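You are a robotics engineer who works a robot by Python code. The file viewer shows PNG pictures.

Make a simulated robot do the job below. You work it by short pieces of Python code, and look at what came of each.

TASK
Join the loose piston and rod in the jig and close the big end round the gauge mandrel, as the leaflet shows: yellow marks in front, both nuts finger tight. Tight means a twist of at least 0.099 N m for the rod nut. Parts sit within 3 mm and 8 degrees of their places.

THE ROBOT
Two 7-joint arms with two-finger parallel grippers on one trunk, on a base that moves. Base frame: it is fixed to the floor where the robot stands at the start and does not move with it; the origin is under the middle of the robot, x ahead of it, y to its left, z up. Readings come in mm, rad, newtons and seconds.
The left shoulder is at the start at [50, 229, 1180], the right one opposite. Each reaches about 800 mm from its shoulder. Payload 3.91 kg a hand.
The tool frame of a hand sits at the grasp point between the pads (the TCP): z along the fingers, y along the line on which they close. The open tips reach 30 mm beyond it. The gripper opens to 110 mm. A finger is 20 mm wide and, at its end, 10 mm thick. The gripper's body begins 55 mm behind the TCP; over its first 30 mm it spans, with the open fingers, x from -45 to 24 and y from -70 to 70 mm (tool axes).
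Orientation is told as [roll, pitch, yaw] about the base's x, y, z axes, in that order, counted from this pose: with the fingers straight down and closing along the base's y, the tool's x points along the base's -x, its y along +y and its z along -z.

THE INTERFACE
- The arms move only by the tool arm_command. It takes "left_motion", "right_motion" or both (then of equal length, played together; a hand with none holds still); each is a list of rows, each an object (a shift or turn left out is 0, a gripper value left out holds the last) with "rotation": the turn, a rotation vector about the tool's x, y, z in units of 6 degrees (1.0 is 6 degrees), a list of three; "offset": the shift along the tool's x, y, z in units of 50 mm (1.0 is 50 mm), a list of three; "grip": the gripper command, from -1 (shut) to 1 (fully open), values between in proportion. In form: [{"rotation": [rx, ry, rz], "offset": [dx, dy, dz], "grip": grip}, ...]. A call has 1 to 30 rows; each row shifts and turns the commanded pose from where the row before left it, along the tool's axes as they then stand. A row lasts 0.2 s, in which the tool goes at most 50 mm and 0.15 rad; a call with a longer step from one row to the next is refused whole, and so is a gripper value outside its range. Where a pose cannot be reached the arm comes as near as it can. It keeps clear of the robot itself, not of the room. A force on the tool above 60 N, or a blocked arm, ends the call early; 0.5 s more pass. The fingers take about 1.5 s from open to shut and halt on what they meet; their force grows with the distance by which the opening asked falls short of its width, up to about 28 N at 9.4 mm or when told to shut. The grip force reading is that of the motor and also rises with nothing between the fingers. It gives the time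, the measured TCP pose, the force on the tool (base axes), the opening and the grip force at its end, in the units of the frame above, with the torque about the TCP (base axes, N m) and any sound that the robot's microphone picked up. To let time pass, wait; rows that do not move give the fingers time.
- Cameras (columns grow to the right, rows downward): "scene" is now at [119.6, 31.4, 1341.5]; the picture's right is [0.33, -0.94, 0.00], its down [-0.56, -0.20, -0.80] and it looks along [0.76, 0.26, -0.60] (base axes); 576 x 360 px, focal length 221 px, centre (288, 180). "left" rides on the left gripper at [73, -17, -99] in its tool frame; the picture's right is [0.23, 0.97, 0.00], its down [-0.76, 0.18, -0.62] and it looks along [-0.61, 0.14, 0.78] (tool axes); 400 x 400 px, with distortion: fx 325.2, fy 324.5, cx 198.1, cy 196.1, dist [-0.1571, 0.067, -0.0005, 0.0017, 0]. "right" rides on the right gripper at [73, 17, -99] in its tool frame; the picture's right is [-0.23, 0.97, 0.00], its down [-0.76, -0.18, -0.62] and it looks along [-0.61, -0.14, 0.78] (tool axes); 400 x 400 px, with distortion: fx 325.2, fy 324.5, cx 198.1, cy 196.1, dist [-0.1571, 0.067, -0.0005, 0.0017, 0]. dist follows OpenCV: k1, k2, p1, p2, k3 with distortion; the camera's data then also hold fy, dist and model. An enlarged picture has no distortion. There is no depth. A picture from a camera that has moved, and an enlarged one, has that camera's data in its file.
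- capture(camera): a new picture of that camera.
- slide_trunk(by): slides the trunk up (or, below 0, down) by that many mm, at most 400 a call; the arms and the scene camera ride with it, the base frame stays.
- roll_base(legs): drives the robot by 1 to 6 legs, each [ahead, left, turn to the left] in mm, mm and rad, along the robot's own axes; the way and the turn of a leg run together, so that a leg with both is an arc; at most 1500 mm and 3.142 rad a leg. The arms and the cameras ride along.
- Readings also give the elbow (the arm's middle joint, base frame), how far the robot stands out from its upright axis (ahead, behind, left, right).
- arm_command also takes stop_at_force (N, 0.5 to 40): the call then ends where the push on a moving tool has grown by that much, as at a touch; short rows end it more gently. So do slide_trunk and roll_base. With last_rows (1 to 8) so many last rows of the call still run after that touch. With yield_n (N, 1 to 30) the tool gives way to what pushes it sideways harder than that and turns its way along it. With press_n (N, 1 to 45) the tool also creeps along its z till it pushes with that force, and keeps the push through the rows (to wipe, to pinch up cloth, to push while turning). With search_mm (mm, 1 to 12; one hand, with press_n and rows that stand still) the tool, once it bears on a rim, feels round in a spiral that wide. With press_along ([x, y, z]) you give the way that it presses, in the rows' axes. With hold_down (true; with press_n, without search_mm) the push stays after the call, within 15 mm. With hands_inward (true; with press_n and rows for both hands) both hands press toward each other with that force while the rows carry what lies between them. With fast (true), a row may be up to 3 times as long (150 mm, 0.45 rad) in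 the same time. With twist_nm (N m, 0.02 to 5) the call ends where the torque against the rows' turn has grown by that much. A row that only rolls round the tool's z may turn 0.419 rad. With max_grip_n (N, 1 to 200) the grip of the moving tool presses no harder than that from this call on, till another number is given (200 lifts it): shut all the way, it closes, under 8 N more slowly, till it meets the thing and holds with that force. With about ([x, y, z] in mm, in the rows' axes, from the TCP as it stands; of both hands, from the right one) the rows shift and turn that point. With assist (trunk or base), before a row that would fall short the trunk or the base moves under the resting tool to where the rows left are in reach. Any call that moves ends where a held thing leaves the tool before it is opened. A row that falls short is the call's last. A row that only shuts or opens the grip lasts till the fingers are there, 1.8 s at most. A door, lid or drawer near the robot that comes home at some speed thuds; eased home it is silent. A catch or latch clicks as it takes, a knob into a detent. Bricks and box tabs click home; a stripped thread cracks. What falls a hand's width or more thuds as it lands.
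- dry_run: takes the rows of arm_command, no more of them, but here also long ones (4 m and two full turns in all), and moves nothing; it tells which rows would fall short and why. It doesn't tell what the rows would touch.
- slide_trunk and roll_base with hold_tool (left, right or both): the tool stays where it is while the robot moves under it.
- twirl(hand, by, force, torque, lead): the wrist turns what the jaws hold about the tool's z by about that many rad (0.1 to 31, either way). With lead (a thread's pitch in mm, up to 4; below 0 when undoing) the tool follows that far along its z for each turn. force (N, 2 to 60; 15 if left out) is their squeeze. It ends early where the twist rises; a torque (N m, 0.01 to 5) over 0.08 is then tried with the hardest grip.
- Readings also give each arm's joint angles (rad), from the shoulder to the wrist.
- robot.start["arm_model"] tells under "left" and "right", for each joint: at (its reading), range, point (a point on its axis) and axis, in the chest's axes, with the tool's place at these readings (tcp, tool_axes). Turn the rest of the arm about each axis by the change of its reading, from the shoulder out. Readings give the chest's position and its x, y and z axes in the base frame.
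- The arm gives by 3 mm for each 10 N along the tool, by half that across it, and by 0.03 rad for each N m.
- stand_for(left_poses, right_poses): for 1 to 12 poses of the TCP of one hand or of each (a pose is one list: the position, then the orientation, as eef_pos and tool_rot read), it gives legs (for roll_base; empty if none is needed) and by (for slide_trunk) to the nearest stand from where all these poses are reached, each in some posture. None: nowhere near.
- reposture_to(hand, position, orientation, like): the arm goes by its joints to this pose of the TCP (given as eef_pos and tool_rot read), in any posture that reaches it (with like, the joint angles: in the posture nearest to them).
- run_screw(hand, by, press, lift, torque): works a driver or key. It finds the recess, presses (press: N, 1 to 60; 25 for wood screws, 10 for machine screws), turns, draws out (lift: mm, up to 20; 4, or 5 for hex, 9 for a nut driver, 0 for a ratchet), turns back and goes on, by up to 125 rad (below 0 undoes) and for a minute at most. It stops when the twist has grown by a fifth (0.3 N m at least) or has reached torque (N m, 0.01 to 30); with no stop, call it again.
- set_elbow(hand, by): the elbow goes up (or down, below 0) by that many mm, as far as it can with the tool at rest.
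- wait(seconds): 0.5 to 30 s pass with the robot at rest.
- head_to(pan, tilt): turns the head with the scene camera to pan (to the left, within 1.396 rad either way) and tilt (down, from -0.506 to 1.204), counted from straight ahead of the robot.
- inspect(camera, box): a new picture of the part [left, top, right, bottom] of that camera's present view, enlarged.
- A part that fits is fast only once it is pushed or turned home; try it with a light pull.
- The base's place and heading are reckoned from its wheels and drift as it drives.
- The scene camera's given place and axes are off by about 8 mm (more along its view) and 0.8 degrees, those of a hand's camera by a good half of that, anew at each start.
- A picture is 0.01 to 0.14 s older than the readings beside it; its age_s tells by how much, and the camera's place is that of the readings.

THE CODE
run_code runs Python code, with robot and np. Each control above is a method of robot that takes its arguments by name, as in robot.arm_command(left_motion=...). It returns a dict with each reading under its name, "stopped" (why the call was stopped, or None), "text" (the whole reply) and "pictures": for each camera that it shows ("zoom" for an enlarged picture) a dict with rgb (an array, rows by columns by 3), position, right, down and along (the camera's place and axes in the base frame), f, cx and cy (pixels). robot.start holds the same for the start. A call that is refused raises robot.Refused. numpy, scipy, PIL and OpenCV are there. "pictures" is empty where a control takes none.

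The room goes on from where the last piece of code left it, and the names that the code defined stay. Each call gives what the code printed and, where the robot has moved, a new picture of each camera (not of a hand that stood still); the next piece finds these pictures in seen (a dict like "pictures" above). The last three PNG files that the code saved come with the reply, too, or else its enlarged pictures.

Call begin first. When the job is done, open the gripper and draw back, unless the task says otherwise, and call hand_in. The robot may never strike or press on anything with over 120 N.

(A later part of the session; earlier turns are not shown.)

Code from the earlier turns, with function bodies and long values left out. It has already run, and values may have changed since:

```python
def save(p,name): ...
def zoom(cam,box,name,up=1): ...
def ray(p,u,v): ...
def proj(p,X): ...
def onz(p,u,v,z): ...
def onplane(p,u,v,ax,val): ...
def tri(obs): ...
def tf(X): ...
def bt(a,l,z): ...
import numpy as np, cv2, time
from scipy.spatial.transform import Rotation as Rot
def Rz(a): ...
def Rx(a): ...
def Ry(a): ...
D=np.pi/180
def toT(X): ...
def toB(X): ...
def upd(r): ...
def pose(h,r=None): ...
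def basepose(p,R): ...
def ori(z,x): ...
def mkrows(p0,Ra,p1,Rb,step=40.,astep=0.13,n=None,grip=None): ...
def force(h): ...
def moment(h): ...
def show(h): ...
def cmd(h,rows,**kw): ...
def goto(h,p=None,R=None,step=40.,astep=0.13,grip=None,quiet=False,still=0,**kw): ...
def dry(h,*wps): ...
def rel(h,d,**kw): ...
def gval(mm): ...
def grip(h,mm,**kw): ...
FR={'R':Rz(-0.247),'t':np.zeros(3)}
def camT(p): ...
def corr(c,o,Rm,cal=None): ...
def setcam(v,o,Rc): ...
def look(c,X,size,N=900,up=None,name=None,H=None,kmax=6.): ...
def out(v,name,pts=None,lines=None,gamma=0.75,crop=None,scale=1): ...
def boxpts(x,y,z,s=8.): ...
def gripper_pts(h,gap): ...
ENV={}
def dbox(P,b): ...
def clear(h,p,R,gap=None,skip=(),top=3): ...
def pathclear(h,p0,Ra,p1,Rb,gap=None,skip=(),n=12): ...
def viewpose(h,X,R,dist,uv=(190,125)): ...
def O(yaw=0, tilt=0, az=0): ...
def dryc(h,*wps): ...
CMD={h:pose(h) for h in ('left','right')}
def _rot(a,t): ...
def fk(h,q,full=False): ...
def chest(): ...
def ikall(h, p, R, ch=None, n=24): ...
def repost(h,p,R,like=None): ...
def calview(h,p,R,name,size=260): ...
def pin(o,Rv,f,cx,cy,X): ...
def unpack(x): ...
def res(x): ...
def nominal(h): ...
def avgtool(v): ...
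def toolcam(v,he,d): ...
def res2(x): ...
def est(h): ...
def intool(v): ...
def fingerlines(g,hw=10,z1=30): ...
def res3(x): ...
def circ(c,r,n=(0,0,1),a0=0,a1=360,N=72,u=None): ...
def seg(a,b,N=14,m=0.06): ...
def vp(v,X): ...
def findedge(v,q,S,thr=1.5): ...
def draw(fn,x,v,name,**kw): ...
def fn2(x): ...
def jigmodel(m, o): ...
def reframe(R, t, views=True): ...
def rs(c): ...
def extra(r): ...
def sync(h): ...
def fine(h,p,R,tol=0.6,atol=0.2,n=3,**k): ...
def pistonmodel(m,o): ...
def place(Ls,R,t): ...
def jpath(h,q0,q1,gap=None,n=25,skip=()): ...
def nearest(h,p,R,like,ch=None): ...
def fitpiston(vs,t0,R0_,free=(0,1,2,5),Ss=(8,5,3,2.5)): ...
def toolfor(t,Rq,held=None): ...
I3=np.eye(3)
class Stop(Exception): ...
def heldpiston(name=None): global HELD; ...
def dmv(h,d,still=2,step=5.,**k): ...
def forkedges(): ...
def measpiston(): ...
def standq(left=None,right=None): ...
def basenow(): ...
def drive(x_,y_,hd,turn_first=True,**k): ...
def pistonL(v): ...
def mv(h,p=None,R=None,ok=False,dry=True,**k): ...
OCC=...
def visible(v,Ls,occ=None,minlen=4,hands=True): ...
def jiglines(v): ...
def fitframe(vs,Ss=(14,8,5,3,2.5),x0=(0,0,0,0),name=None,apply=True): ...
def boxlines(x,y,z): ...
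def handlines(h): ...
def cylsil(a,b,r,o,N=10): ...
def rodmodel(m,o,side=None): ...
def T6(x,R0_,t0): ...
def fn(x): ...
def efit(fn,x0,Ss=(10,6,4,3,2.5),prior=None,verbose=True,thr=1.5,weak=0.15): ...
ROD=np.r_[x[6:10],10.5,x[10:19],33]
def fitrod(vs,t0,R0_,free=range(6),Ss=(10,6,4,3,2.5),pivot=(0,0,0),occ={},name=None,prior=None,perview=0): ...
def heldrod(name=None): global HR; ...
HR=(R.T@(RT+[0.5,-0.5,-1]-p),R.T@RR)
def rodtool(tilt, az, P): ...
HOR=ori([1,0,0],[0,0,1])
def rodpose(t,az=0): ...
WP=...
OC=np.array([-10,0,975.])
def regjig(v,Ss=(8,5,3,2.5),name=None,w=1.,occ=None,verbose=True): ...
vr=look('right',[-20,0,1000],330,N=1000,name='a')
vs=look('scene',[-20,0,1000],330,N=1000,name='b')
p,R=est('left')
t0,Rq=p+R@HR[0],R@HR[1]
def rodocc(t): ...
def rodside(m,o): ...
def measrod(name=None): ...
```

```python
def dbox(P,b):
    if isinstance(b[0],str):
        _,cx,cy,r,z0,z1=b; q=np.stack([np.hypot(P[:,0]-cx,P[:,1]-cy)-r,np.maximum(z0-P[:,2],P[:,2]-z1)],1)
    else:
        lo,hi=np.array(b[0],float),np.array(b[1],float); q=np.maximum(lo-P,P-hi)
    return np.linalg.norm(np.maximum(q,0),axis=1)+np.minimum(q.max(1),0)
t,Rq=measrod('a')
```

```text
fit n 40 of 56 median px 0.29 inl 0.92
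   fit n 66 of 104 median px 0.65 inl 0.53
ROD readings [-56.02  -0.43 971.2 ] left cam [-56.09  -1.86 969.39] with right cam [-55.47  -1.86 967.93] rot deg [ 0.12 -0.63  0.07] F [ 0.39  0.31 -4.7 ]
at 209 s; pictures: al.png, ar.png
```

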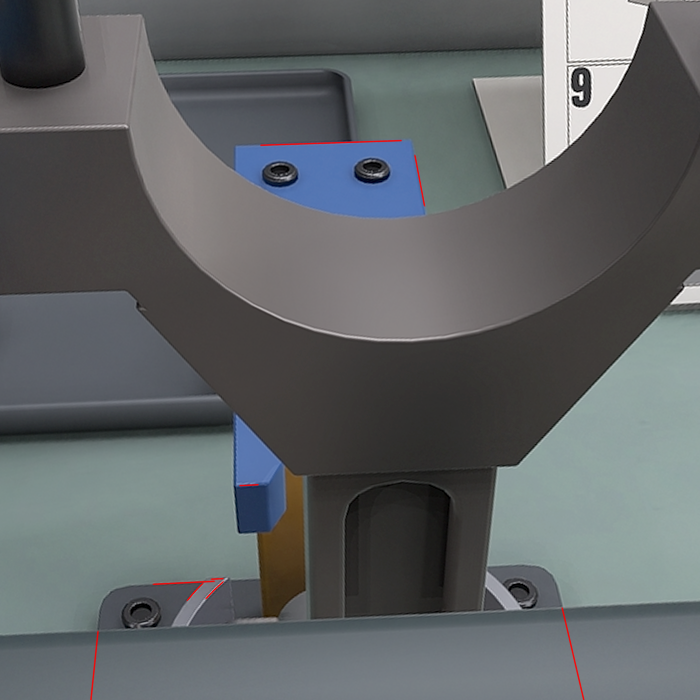

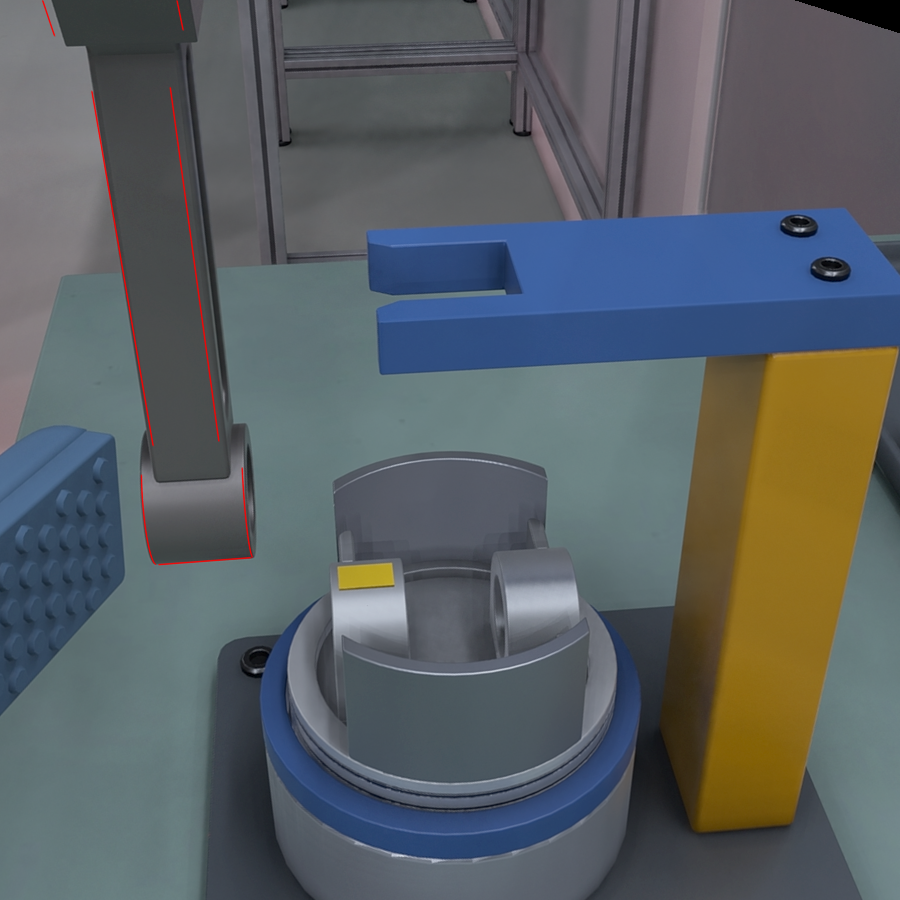

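```python
vr=look('right',[-40,0,1010],170,N=900); regjig(vr,occ=rodocc(t),verbose=False)
p,R=est('left'); Rq=R@HR[1]; tl=np.array([-55.8,-1.86,968.3])
def f(x):
    m=ROD.copy(); m[8]=x[3]; m[4]=x[4]; return [(vr,L) for L in place(rodside(m,vr['position']-tl),Ry(x[2]/100)@Rq,tl+[x[0],0,x[1]])]
y=efit(f,[0,0,0.3,7.6,10.6],(8,5,3,2.5),prior=lambda x:[x[1]/1.]); print(y); draw(f,y,vr,'a'); ROD[8]=y[3]; HTs=y[4]
dmv('left',[25,1.8,-6],step=8); t,Rq=measrod('b')
```

```text
fit n 104 of 106 median px 0.25 inl 0.88
[ 0.58 -0.47  0.19  8.09 10.92]
   fit n 28 of 43 median px 0.25 inl 0.96
   fit n 91 of 103 median px 0.6 inl 0.64
ROD readings [-30.87   1.16 964.68] left cam [-31.47   0.87 963.15] with right cam [-30.67   0.87 961.38] rot deg [ 0.12  0.4  -0.09] F [-0.25 -0.14 -4.5 ]
at 211 s; pictures: scene, left, a.png, bl.png, br.png
```

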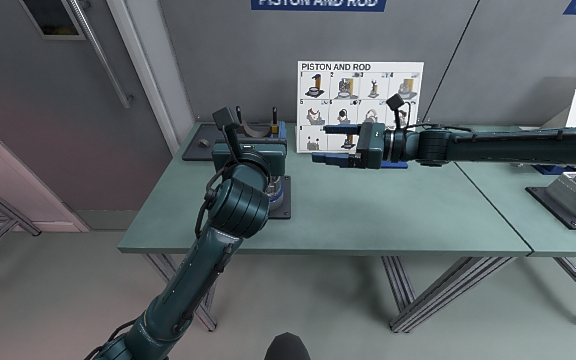

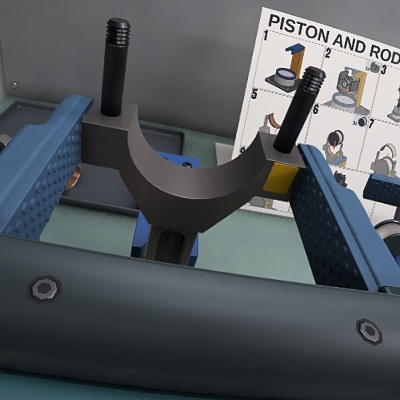

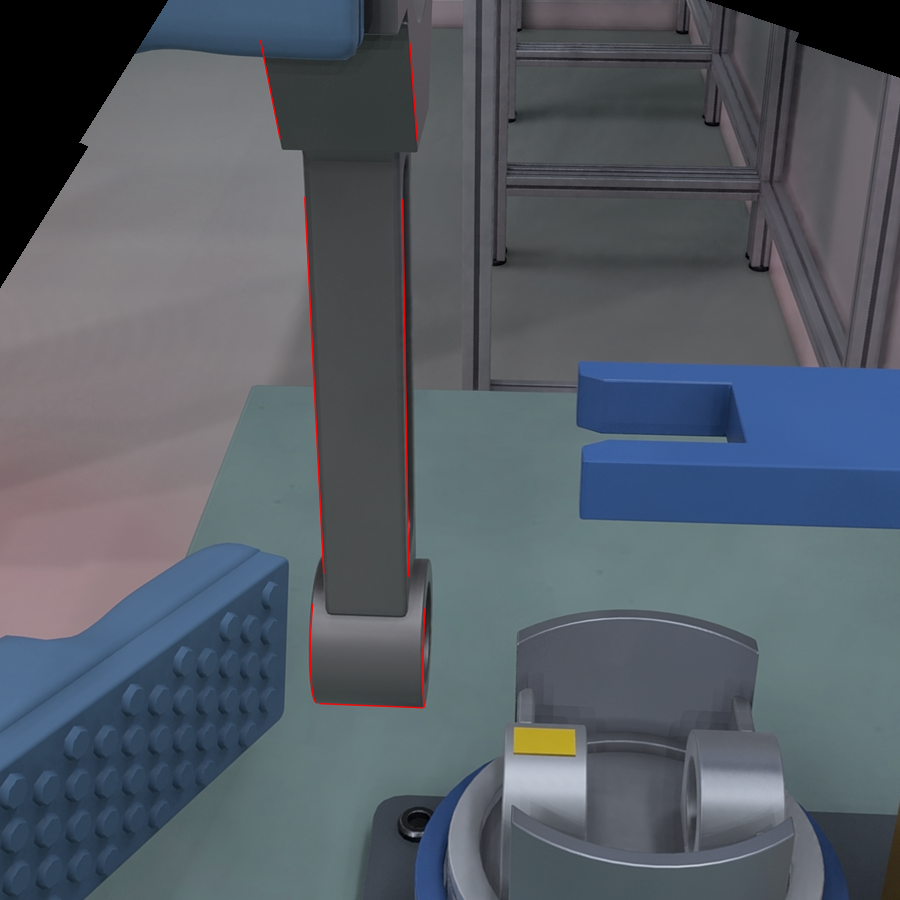

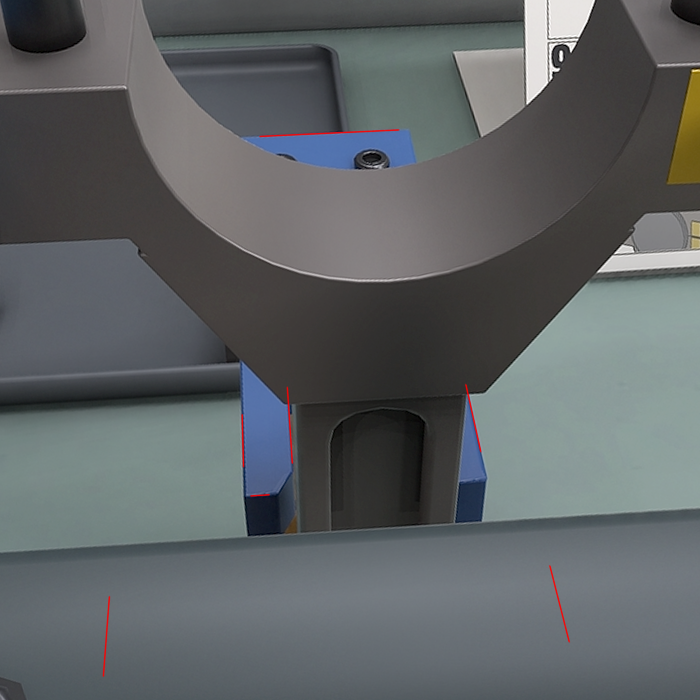

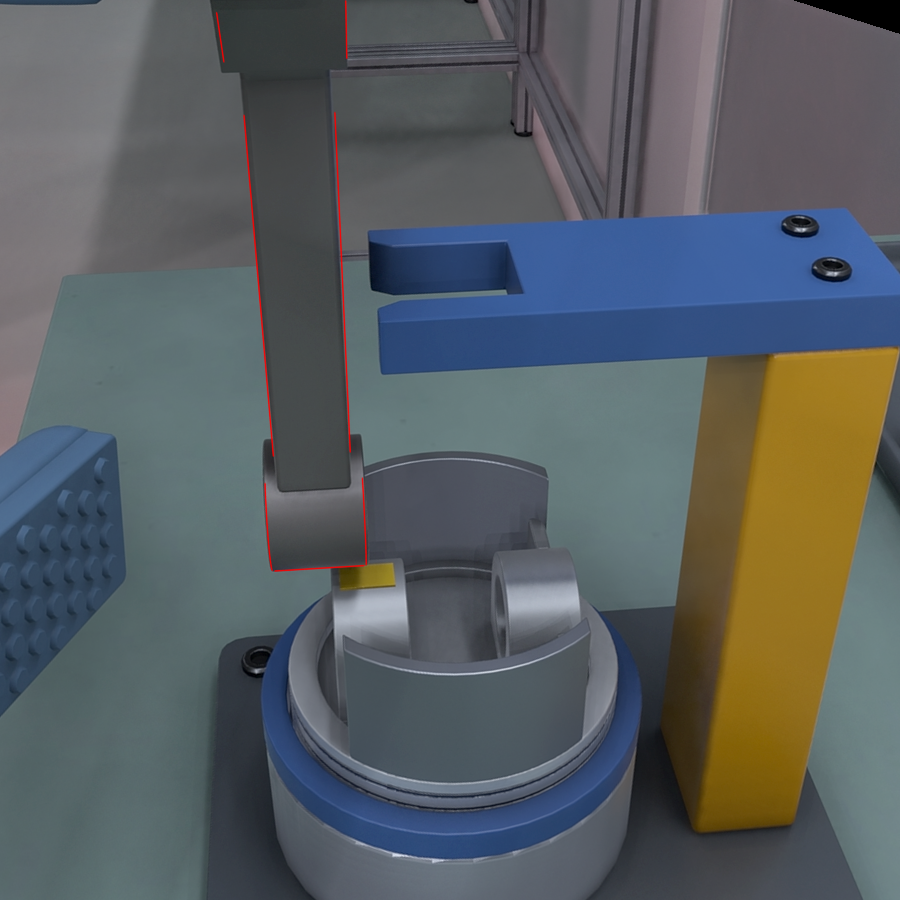

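```python
_rs=rodside
def rodside(m,o):
    m=m.copy(); m[4]=10.85; m[8]=7.75; return _rs(m,o)
dmv('left',[30.7,-0.9,0],step=4,stop_at_force=5); t,Rq=measrod('a')
```

```text
fit n 12 of 12 median px 0.26 inl 0.92
   fit n 88 of 90 median px 0.29 inl 0.77
ROD readings [ -0.55   1.69 965.28] left cam [ -0.55   0.6  964.79] with right cam [  0.21   0.6  961.92] rot deg [0.06 0.11 0.01] F [-0.37 -0.21 -5.  ]
at 213 s; pictures: scene, left, al.png, ar.png
```

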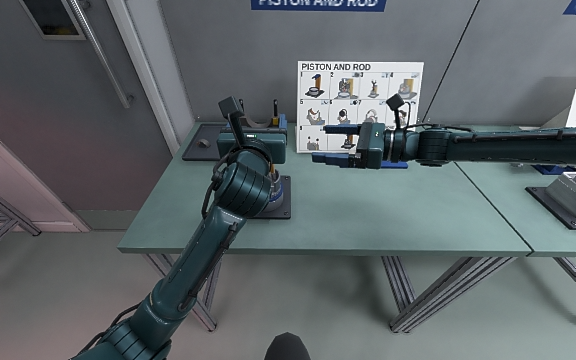

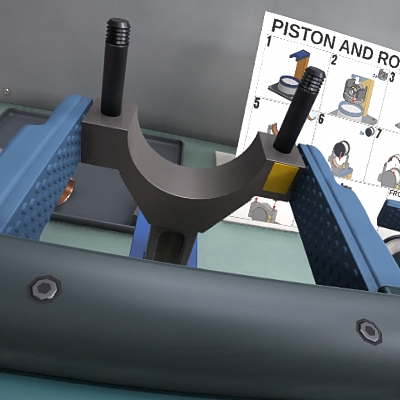

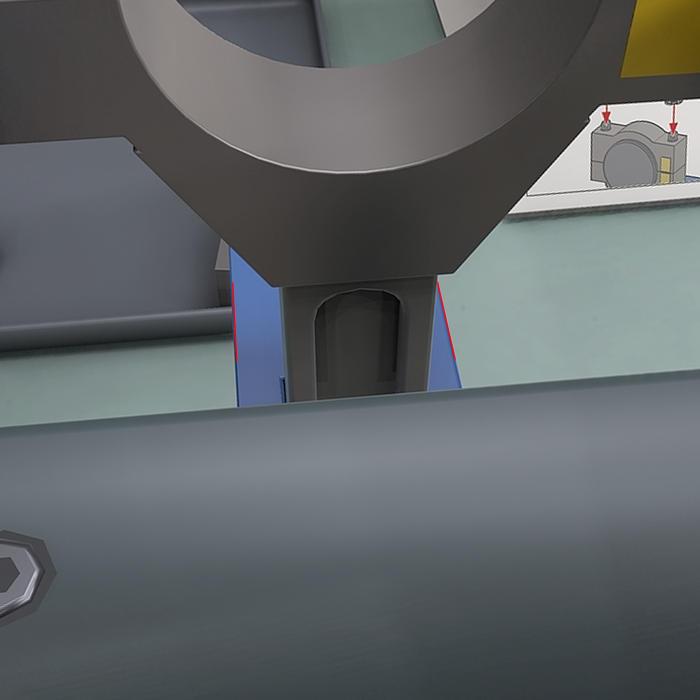

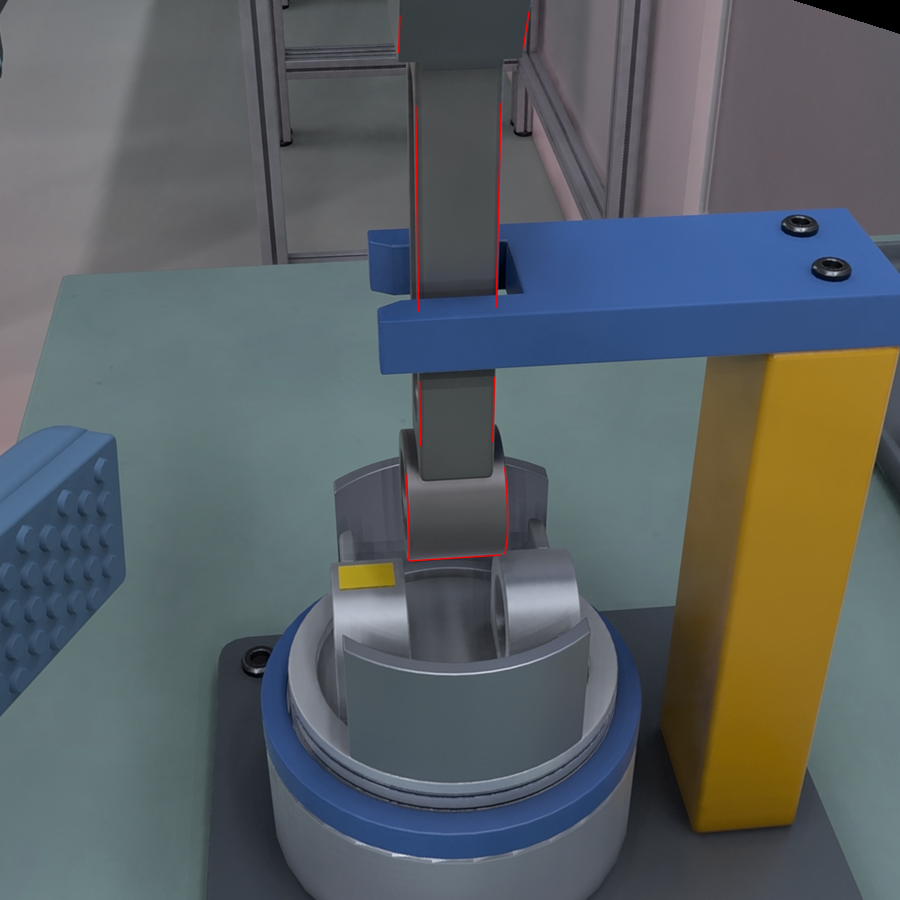

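```python
OCC0=dict(OCC)
OCC.pop('piston'); OCC.update(sk1=([-27,31,895],[27,41,945]),sk2=([-27,-41,895],[27,-31,945]),b1=([-29,-14,895],[-11.5,14,937]),b2=([11.9,-14,895],[29,14,937]),pc=('cyl',0,0,40.3,895,911))
dmv('left',[0,-0.7,-5],step=2,stop_at_force=4); t,Rq=measrod()
r=dmv('left',[0.25-t[0],-0.2-t[1],-12],step=1.5,stop_at_force=4,ok=True); print(force('left'),moment('left')); t,Rq=measrod('a')
```

```text
fit n 10 of 14 median px 0.12 inl 0.8
   fit n 87 of 90 median px 0.37 inl 0.78
ROD readings [ -0.3    1.04 958.68] left cam [ -0.3   -0.07 958.56] with right cam [ -0.01  -0.07 956.19] rot deg [0.1  0.16 0.01] F [-0.52  0.76 -4.3 ]
[-0.08  0.85 -4.7 ] [0.06 0.12 0.01]
   fit n 24 of 33 median px 0.16 inl 0.92
   fit n 78 of 80 median px 0.56 inl 0.64
ROD readings [ -0.84  -0.18 948.69] left cam [ -1.6   -0.12 947.34] with right cam [  0.25  -0.12 944.75] rot deg [ 0.16 -0.32  0.03] F [-0.08  0.85 -4.7 ]
at 216 s; pictures: scene, left, al.png, ar.png
```

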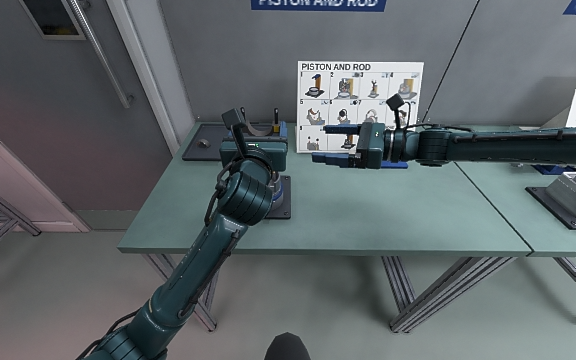

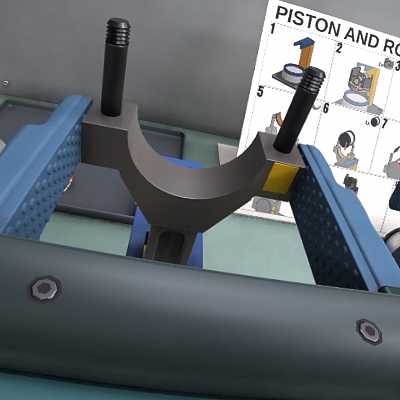

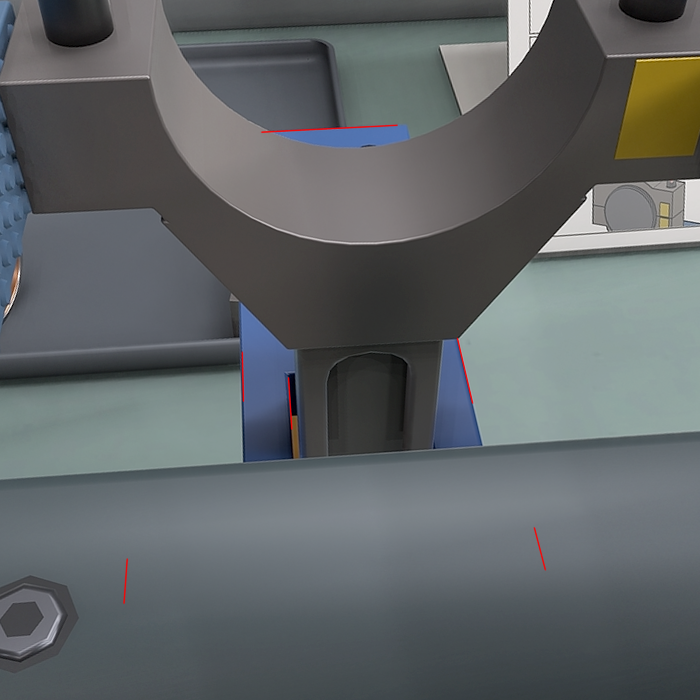

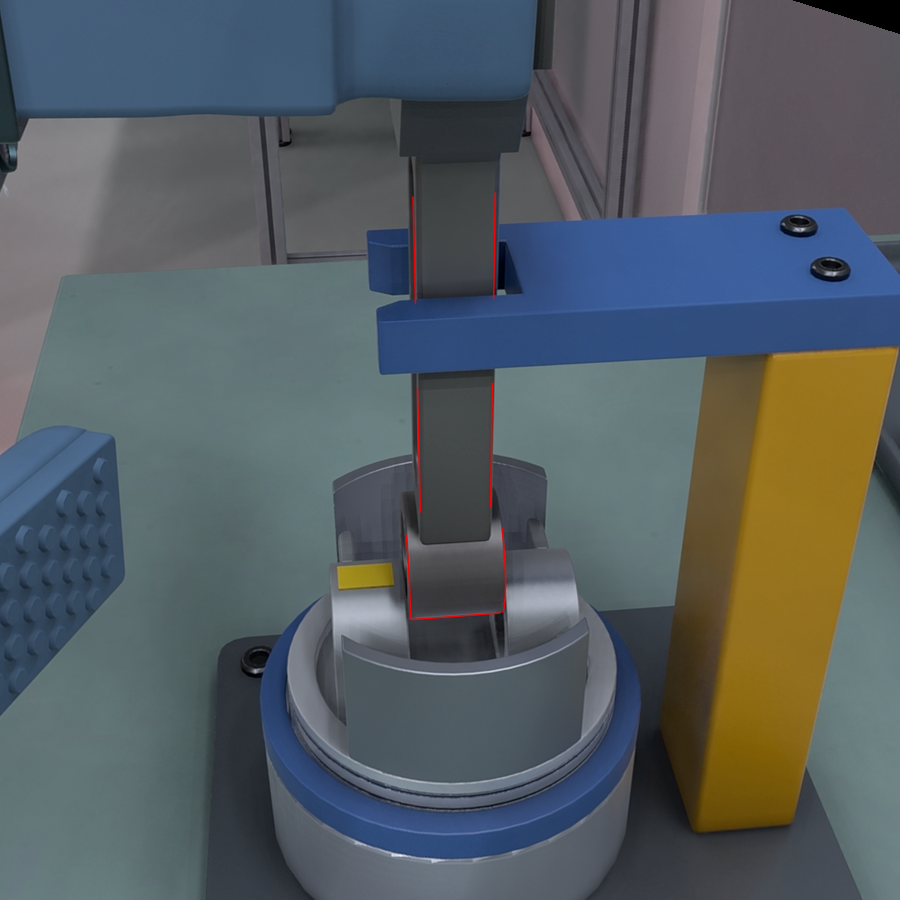

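```python
r=dmv('left',[0.3,0,-16],step=2,stop_at_force=4,ok=True); print(force('left'),moment('left')); t,Rq=measrod()
if not r['stopped']:
    r=dmv('left',[0,-0.25-t[1],-8],step=1,stop_at_force=4,ok=True); print(force('left'),moment('left')); t,Rq=measrod('a')
```

```text
> stopped in row 5 (left hand): the force on the tool changed by as much as was asked; the commanded pose now lies on the row's line, as far along as the tool got
STOPPED stopped in row 5 (left hand): the force on the tool changed by as much as was asked; the commanded pose now lies on the row's line, as far along as the tool got
   CMD reset to reading
[-0.    1.14 -4.4 ] [0.08 0.12 0.05]
   fit n 27 of 36 median px 0.14 inl 0.81
   fit n 78 of 80 median px 0.48 inl 0.65
ROD readings [  0.05  -0.08 941.61] left cam [ -0.19  -0.18 940.73] with right cam [  1.01  -0.18 938.53] rot deg [ 0.16 -0.27 -0.05] F [-0.    1.14 -4.4 ]
at 218 s; pictures: scene, left, 1257_zoom.png, 1258_zoom.png, 1259_zoom.png
```

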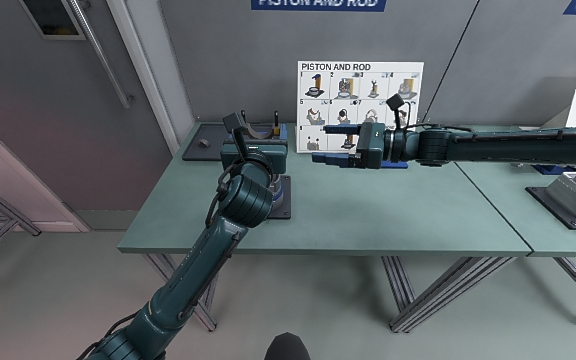

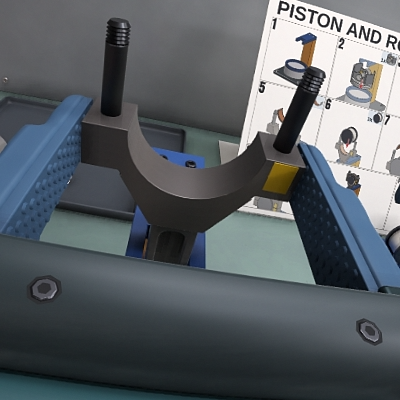

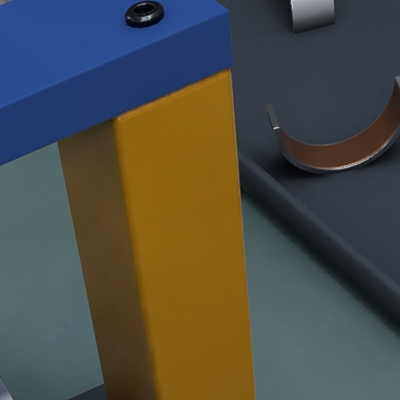

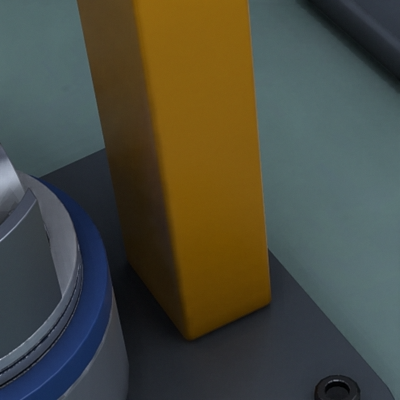

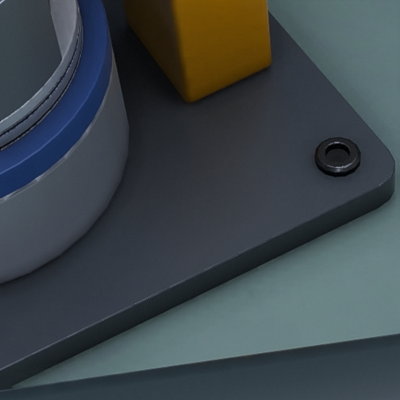

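```python
dmv('left',[-0.8,0,0.3]); t,Rq=measrod()
r=dmv('left',[0.25-t[0],-0.25-t[1],-11],step=1.2,stop_at_force=4,ok=True); print(force('left'),moment('left')); t,Rq=measrod('a')
```

```text
fit n 27 of 36 median px 0.14 inl 0.81
   fit n 79 of 81 median px 0.35 inl 0.75
ROD readings [ -0.69   0.78 942.76] left cam [ -1.01  -0.2  942.12] with right cam [ -0.12  -0.2  939.87] rot deg [ 0.13  0.24 -0.02] F [ 0.1  -0.03 -4.2 ]
[-0.15 -0.17 -3.9 ] [ 0.01  0.15 -0.01]
   fit n 30 of 40 median px 0.25 inl 0.97
   fit n 64 of 65 median px 0.58 inl 0.61
ROD readings [  0.32   0.63 932.76] left cam [  0.12   0.04 931.86] with right cam [  1.13   0.04 931.69] rot deg [ 0.11 -0.22 -0.06] F [-0.15 -0.17 -3.9 ]
at 221 s; pictures: scene, left, al.png, ar.png
```

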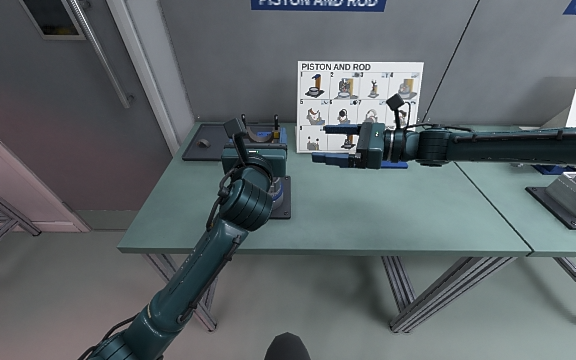

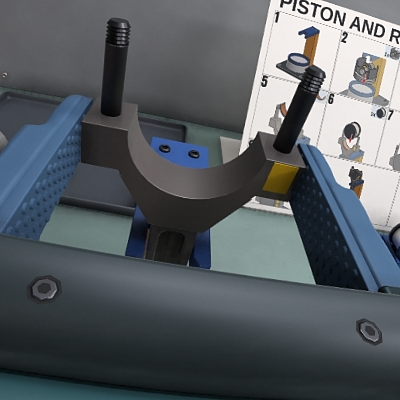

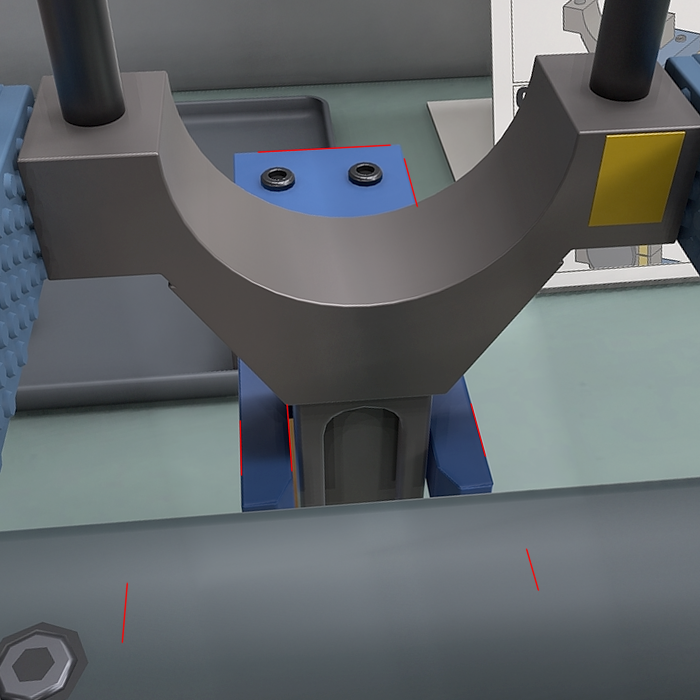

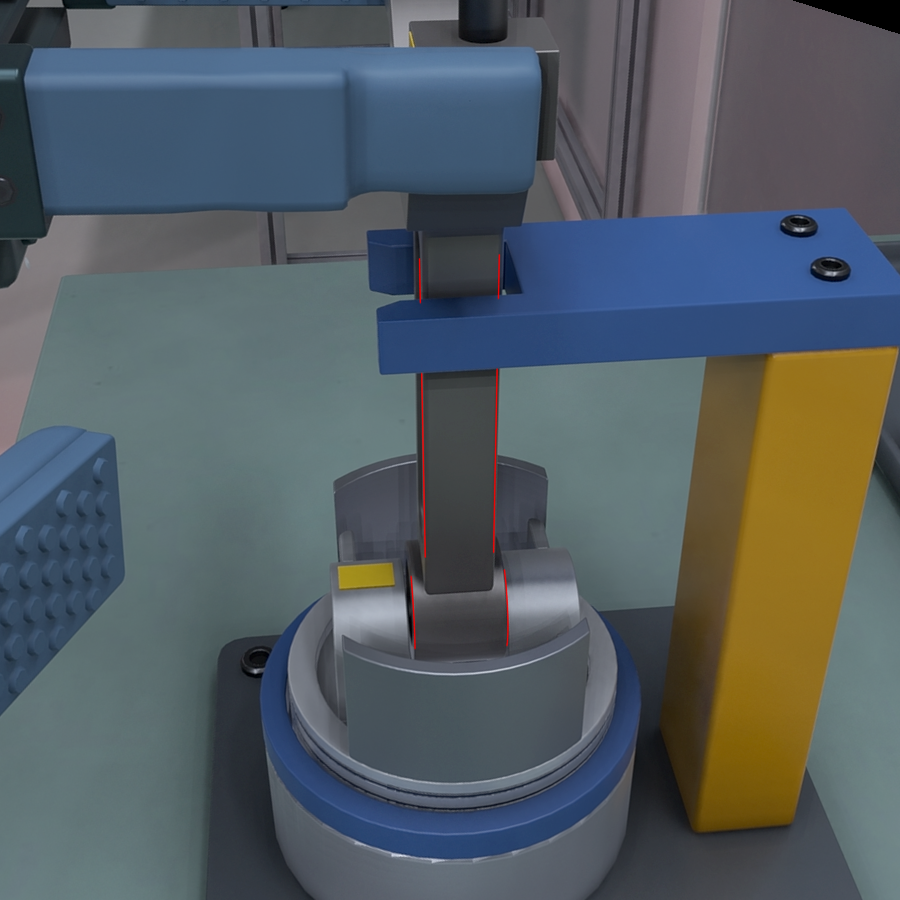

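```python
r=dmv('left',[-0.8,-0.3,-9],step=1,stop_at_force=4,ok=True); print(force('left'),moment('left')); t,Rq=measrod()
r=upd(robot.wait(seconds=0.6)); print(r['text'].split('left_finger')[0])
r=dmv('left',[0,0,-1],step=1,still=4); print(FR['R']@np.array(r['left_mean force']),moment('left')); t,Rq=measrod('a')
```

```text
[ 1.79 -0.28 -0.3 ] [ 0.06 -0.03  0.02]
   fit n 27 of 38 median px 0.18 inl 1.0
   fit n 52 of 52 median px 0.25 inl 0.94
ROD readings [ -1.13   0.19 925.92] left cam [ -0.5   -0.31 924.64] with right cam [ -0.29  -0.31 924.29] rot deg [0.05 0.04 0.04] F [ 1.79 -0.28 -0.3 ]
time_s: 224.3
left_eef_pos: [596.9, 416.9, 1064.1]
left_tool_rot: [-0.125, 1.545, -3.002]
left_wrist_force: [0.4, 0.1, -0.6]
left_mean force: [0.76, 0.21, -0.82]
left_moment: [0.0, -0.08, -0.03]

[0.14 0.   2.41] [-0.01  0.01  0.04]
   fit n 27 of 38 median px 0.19 inl 0.96
   fit n 52 of 52 median px 0.27 inl 0.94
ROD readings [ -0.99   0.18 925.92] left cam [ -0.35  -0.36 924.52] with right cam [ -0.32  -0.36 924.26] rot deg [0.04 0.01 0.04] F [ 1.11 -0.09  2.4 ]
at 225 s; pictures: scene, left, al.png, ar.png
```

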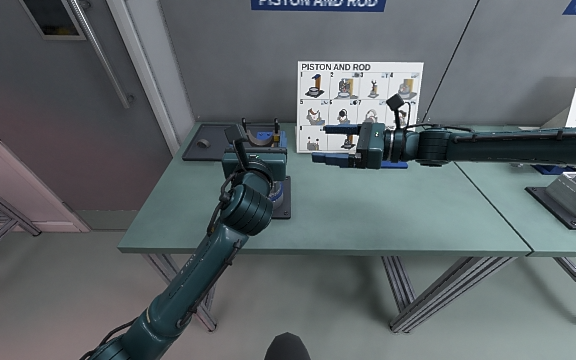

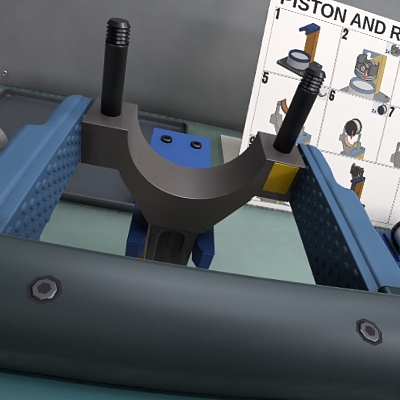

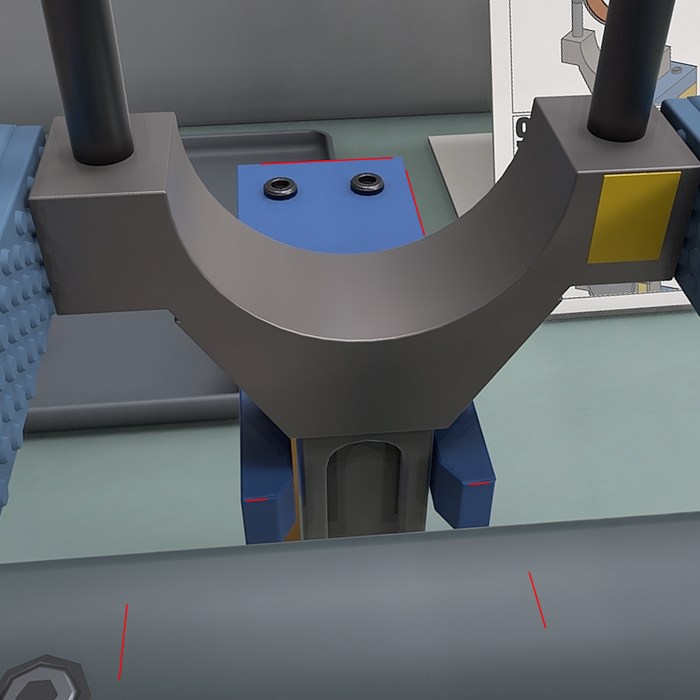

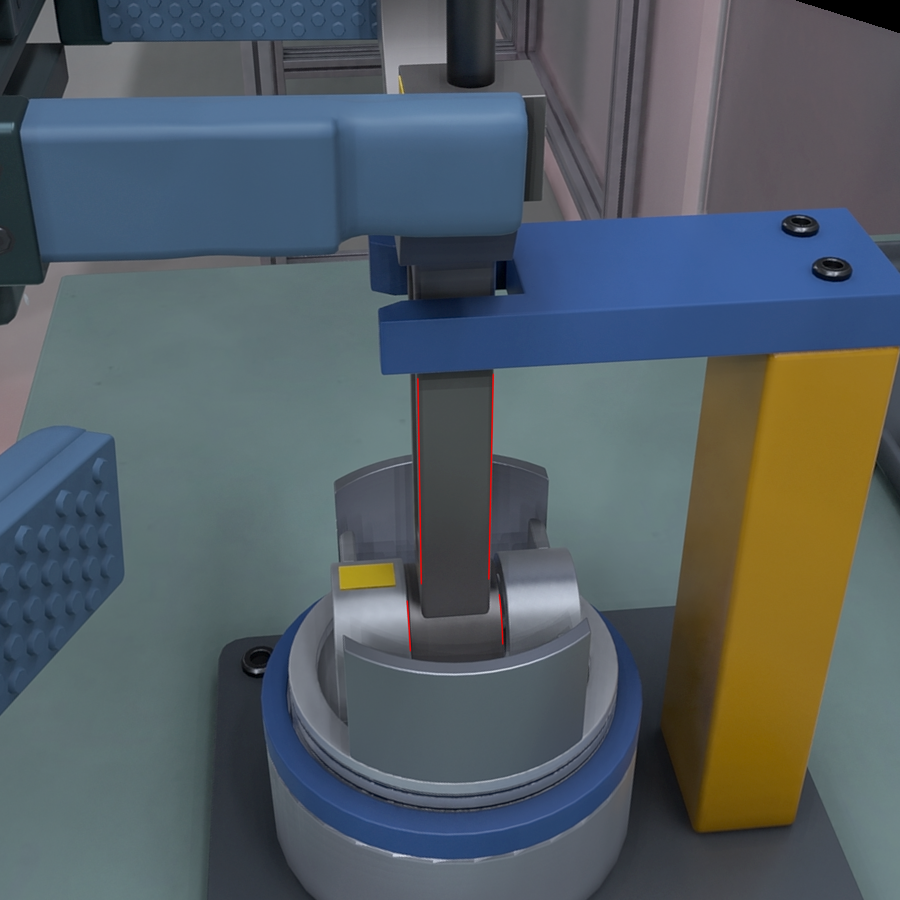

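```python
dmv('left',[0.2,0,0.7]); grip('left',91); upd(robot.wait(seconds=1))
t,Rq=measrod('a')
grip('left',104)
mv('left',CMD['left'][0]+[-45,0,3],step=10)
RODP=(np.array([-0.2,-0.3,923.6]),I3.copy())
vl=look('left',[0,0,1040],200,name='b'); regjig(vl,occ=rodocc(RODP[0]))
t,Rq=fitrod([vl],*RODP,free=(3,4,5),name='b'); print(t,Rot.from_matrix(Rq).as_rotvec()/D)
```

```text
left gap 90.7 gf 0.1 F [-1.  -0.   0.5]
   fit n 27 of 38 median px 0.12 inl 1.0
   fit n 50 of 51 median px 0.25 inl 0.92
ROD readings [ -0.48   0.06 924.83] left cam [ -0.43  -0.27 923.78] with right cam [ -0.21  -0.27 923.69] rot deg [ 0.07  0.2  -0.02] F [ 0.43 -0.32  0.8 ]
left gap 104.0 gf 0.0 F [-0.1  0.3  0. ]
left p [ -68.6   -0.9 1062.9] err [-0.   0.  -0.3] rerr [-0.05 -0.29  0.  ] F [-0.3  0.1 -0.1] M [ 0.02  0.01 -0.02] gap 104.0 q [ 0.27  0.09 -0.73  2.16 -0.76 -1.11 -2.41] elb [-409.  188.  886.]
   fit n 118 of 138 median px 0.27 inl 0.94
   jig seen shifted [0.21 0.77 1.39] [-0.02 -0.1   0.05]
   fit n 177 of 196 median px 0.52 inl 0.75
[ -0.2  -0.3 923.6] [ 0.15  0.35 -1.68]
at 232 s; pictures: scene, left, ar.png, b.png, b0.png
```

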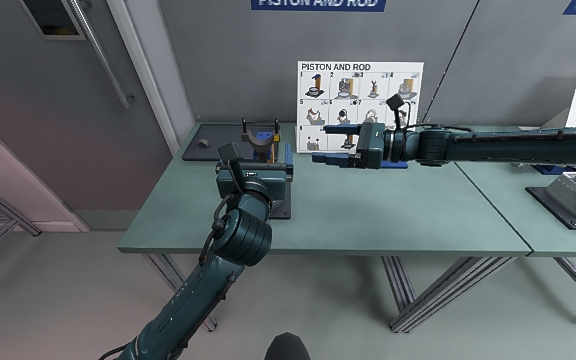

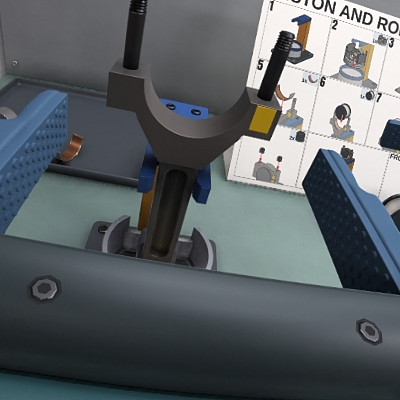

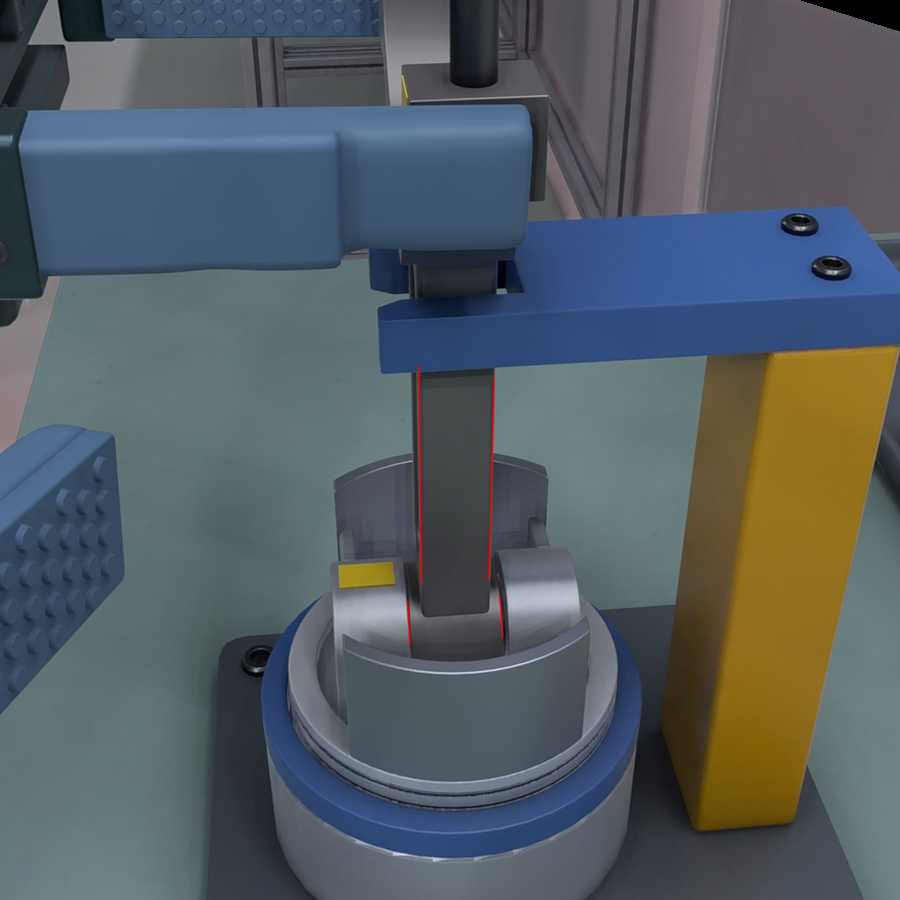

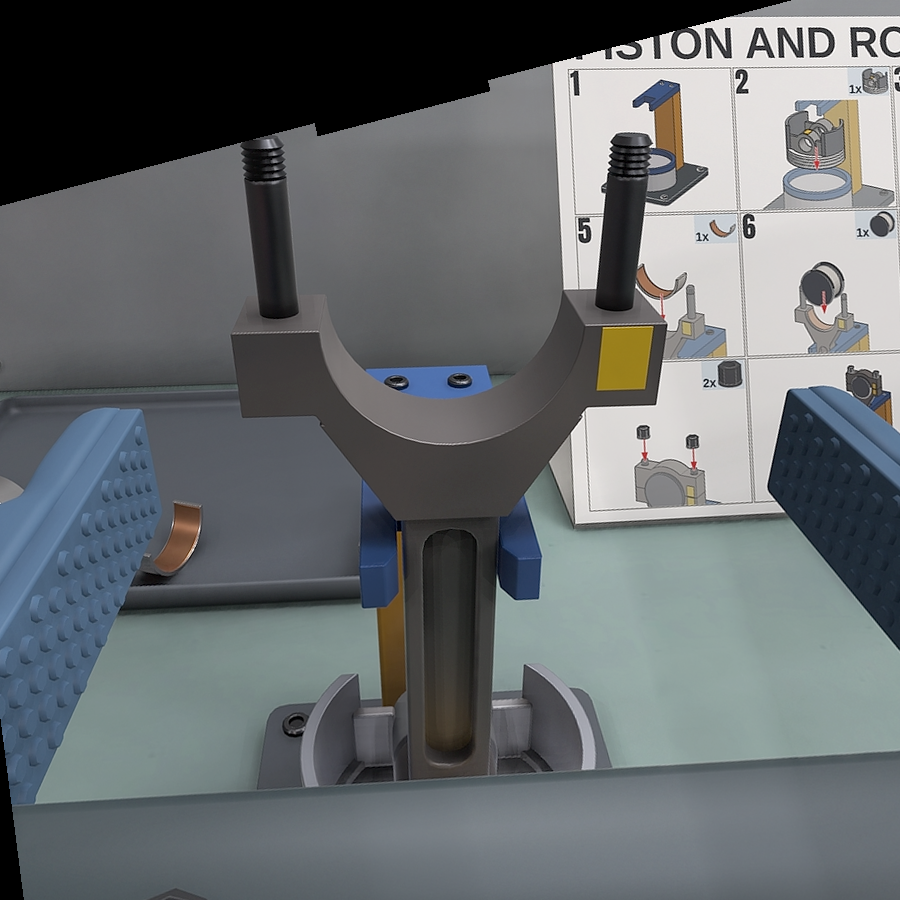

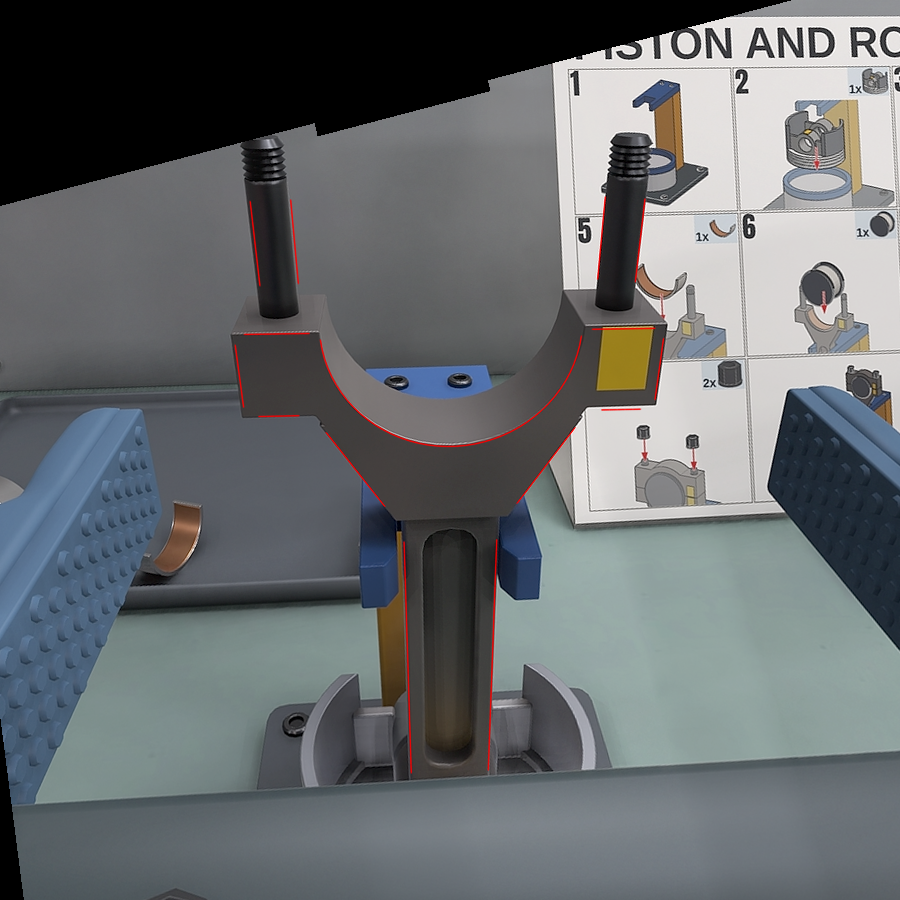

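```python
ENV['rod']=([-11,-12,924],[11,12,1030]); ENV['big']=([-12,-43,1028],[12,43,1106]); ENV['holder']=([140,-465,850],[215,-245,858]); ENV['mandrel']=([160,-382,850],[205,-322,915]); ENV['pin']=([150,-294,850],[212,-272,880]); ENV['nuts']=([175,-453,850],[195,-395,875])
sync('left'); sync('right')
R=O(95,78,-85); pL=viewpose('left',[-35,0,935],R,280); print(pL)
W=[([-85,20,1075],HOR),([-70,130,1060],O(145,85,-35)),(pL,R)]
dryc('left',*W)
PINC=np.array([181,-283,868.])
W2=[(viewpose('right',PINC,R_,d,uv),R_) for R_,d,uv in[(O(-100,45,70),230,(190,125)),(O(-180,45,0),230,(190,110))]]
for p,R_ in W2: print(p,clear('right',p,R_))
dryc('right',([40,-260,1040],O(-110,60,60)),*W2)
```

```text
[ -42.55  138.49 1014.51]
every row is in reach
[ 167.94 -339.12  962.47] [(-6.6, 'f+', 'leaflet'), (7.8, 'body', 'leaflet'), (27.6, 'cam', 'leaflet')]
[ 113.42 -292.26  958.09] [(33.4, 'f+', 'mandrel'), (64.6, 'f-', 'pin'), (72.9, 'f+', 'holder')]
right hand would fall short: row 11, 12, 13 (row 11: the arm is stretched; short by 18.0 mm and 0.035 rad; another posture of the arm reaches the last pose; with assist the robot looks for a place from which the rows are in reach)
at 232 s; pictures: scene
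```

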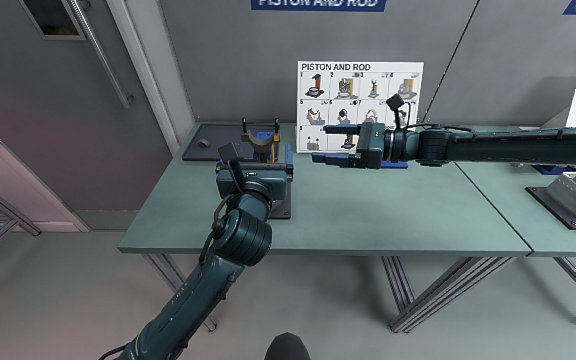

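```python
for p,R_ in W: mv('left',p,R_,check=25)
v=look('scene',[290,-300,980],560,N=1000,H=800,name='a')
W2=[(viewpose('right',PINC,R_,d,uv),R_) for R_,d,uv in[(O(-180,45,0),230,(190,110)),(O(-270,35,-10),250,(190,125)),(O(0,30,0),230,(190,125))]]
for p,R_ in W2: print(p,clear('right',p,R_))
dryc('right',([40,-260,1040],O(-130,55,40)),*W2)
```

```text
left p [ -85.    19.1 1074.2] err [ 0.  -0.9 -0.8] rerr [-0.27  0.05  0.07] F [-0.1  0.2  0.4] M [0.01 0.01 0.01] gap 104.0 q [ 0.24  0.15 -0.71  2.26 -0.74 -1.12 -2.42] elb [-418.  204.  887.]
left p [ -68.5  130.9 1061.9] err [1.5 0.9 1.9] rerr [-0.11  0.11  0.4 ] F [-0.   0.2 -0.2] M [ 0.01  0.01 -0.02] gap 104.0 q [ 0.3   1.09 -0.49  2.22  0.43 -0.32 -2.46] elb [-444.  443. 1039.]
left p [ -42.4  140.  1015.9] err [0.1 1.5 1.4] rerr [-0.36  0.33  0.12] F [ 0.1  0.  -0.1] M [-0.02  0.01  0.01] gap 104.0 q [ 1.59  0.96 -2.05  1.4   0.13  1.04 -1.97] elb [-311.  413. 1183.]
[ 113.42 -292.26  958.09] [(33.4, 'f+', 'mandrel'), (64.6, 'f-', 'pin'), (72.9, 'f+', 'holder')]
[  97.83 -304.03  966.03] [(53.9, 'f+', 'table'), (58.8, 'f-', 'mandrel'), (63.5, 'f-', 'leaflet')]
[ 105.94 -271.61  948.5 ] [(32.9, 'f-', 'mandrel'), (60.8, 'f-', 'pin'), (65.7, 'f-', 'holder')]
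right hand would fall short: row 23, 24 (row 23: joint 5, 7 at its end (1 is at the shoulder); short by 3.0 mm and 0.122 rad; another posture of the arm reaches the last pose; with assist the robot looks for a place from which the rows are in reach)
at 238 s; pictures: scene, left, a.png
```

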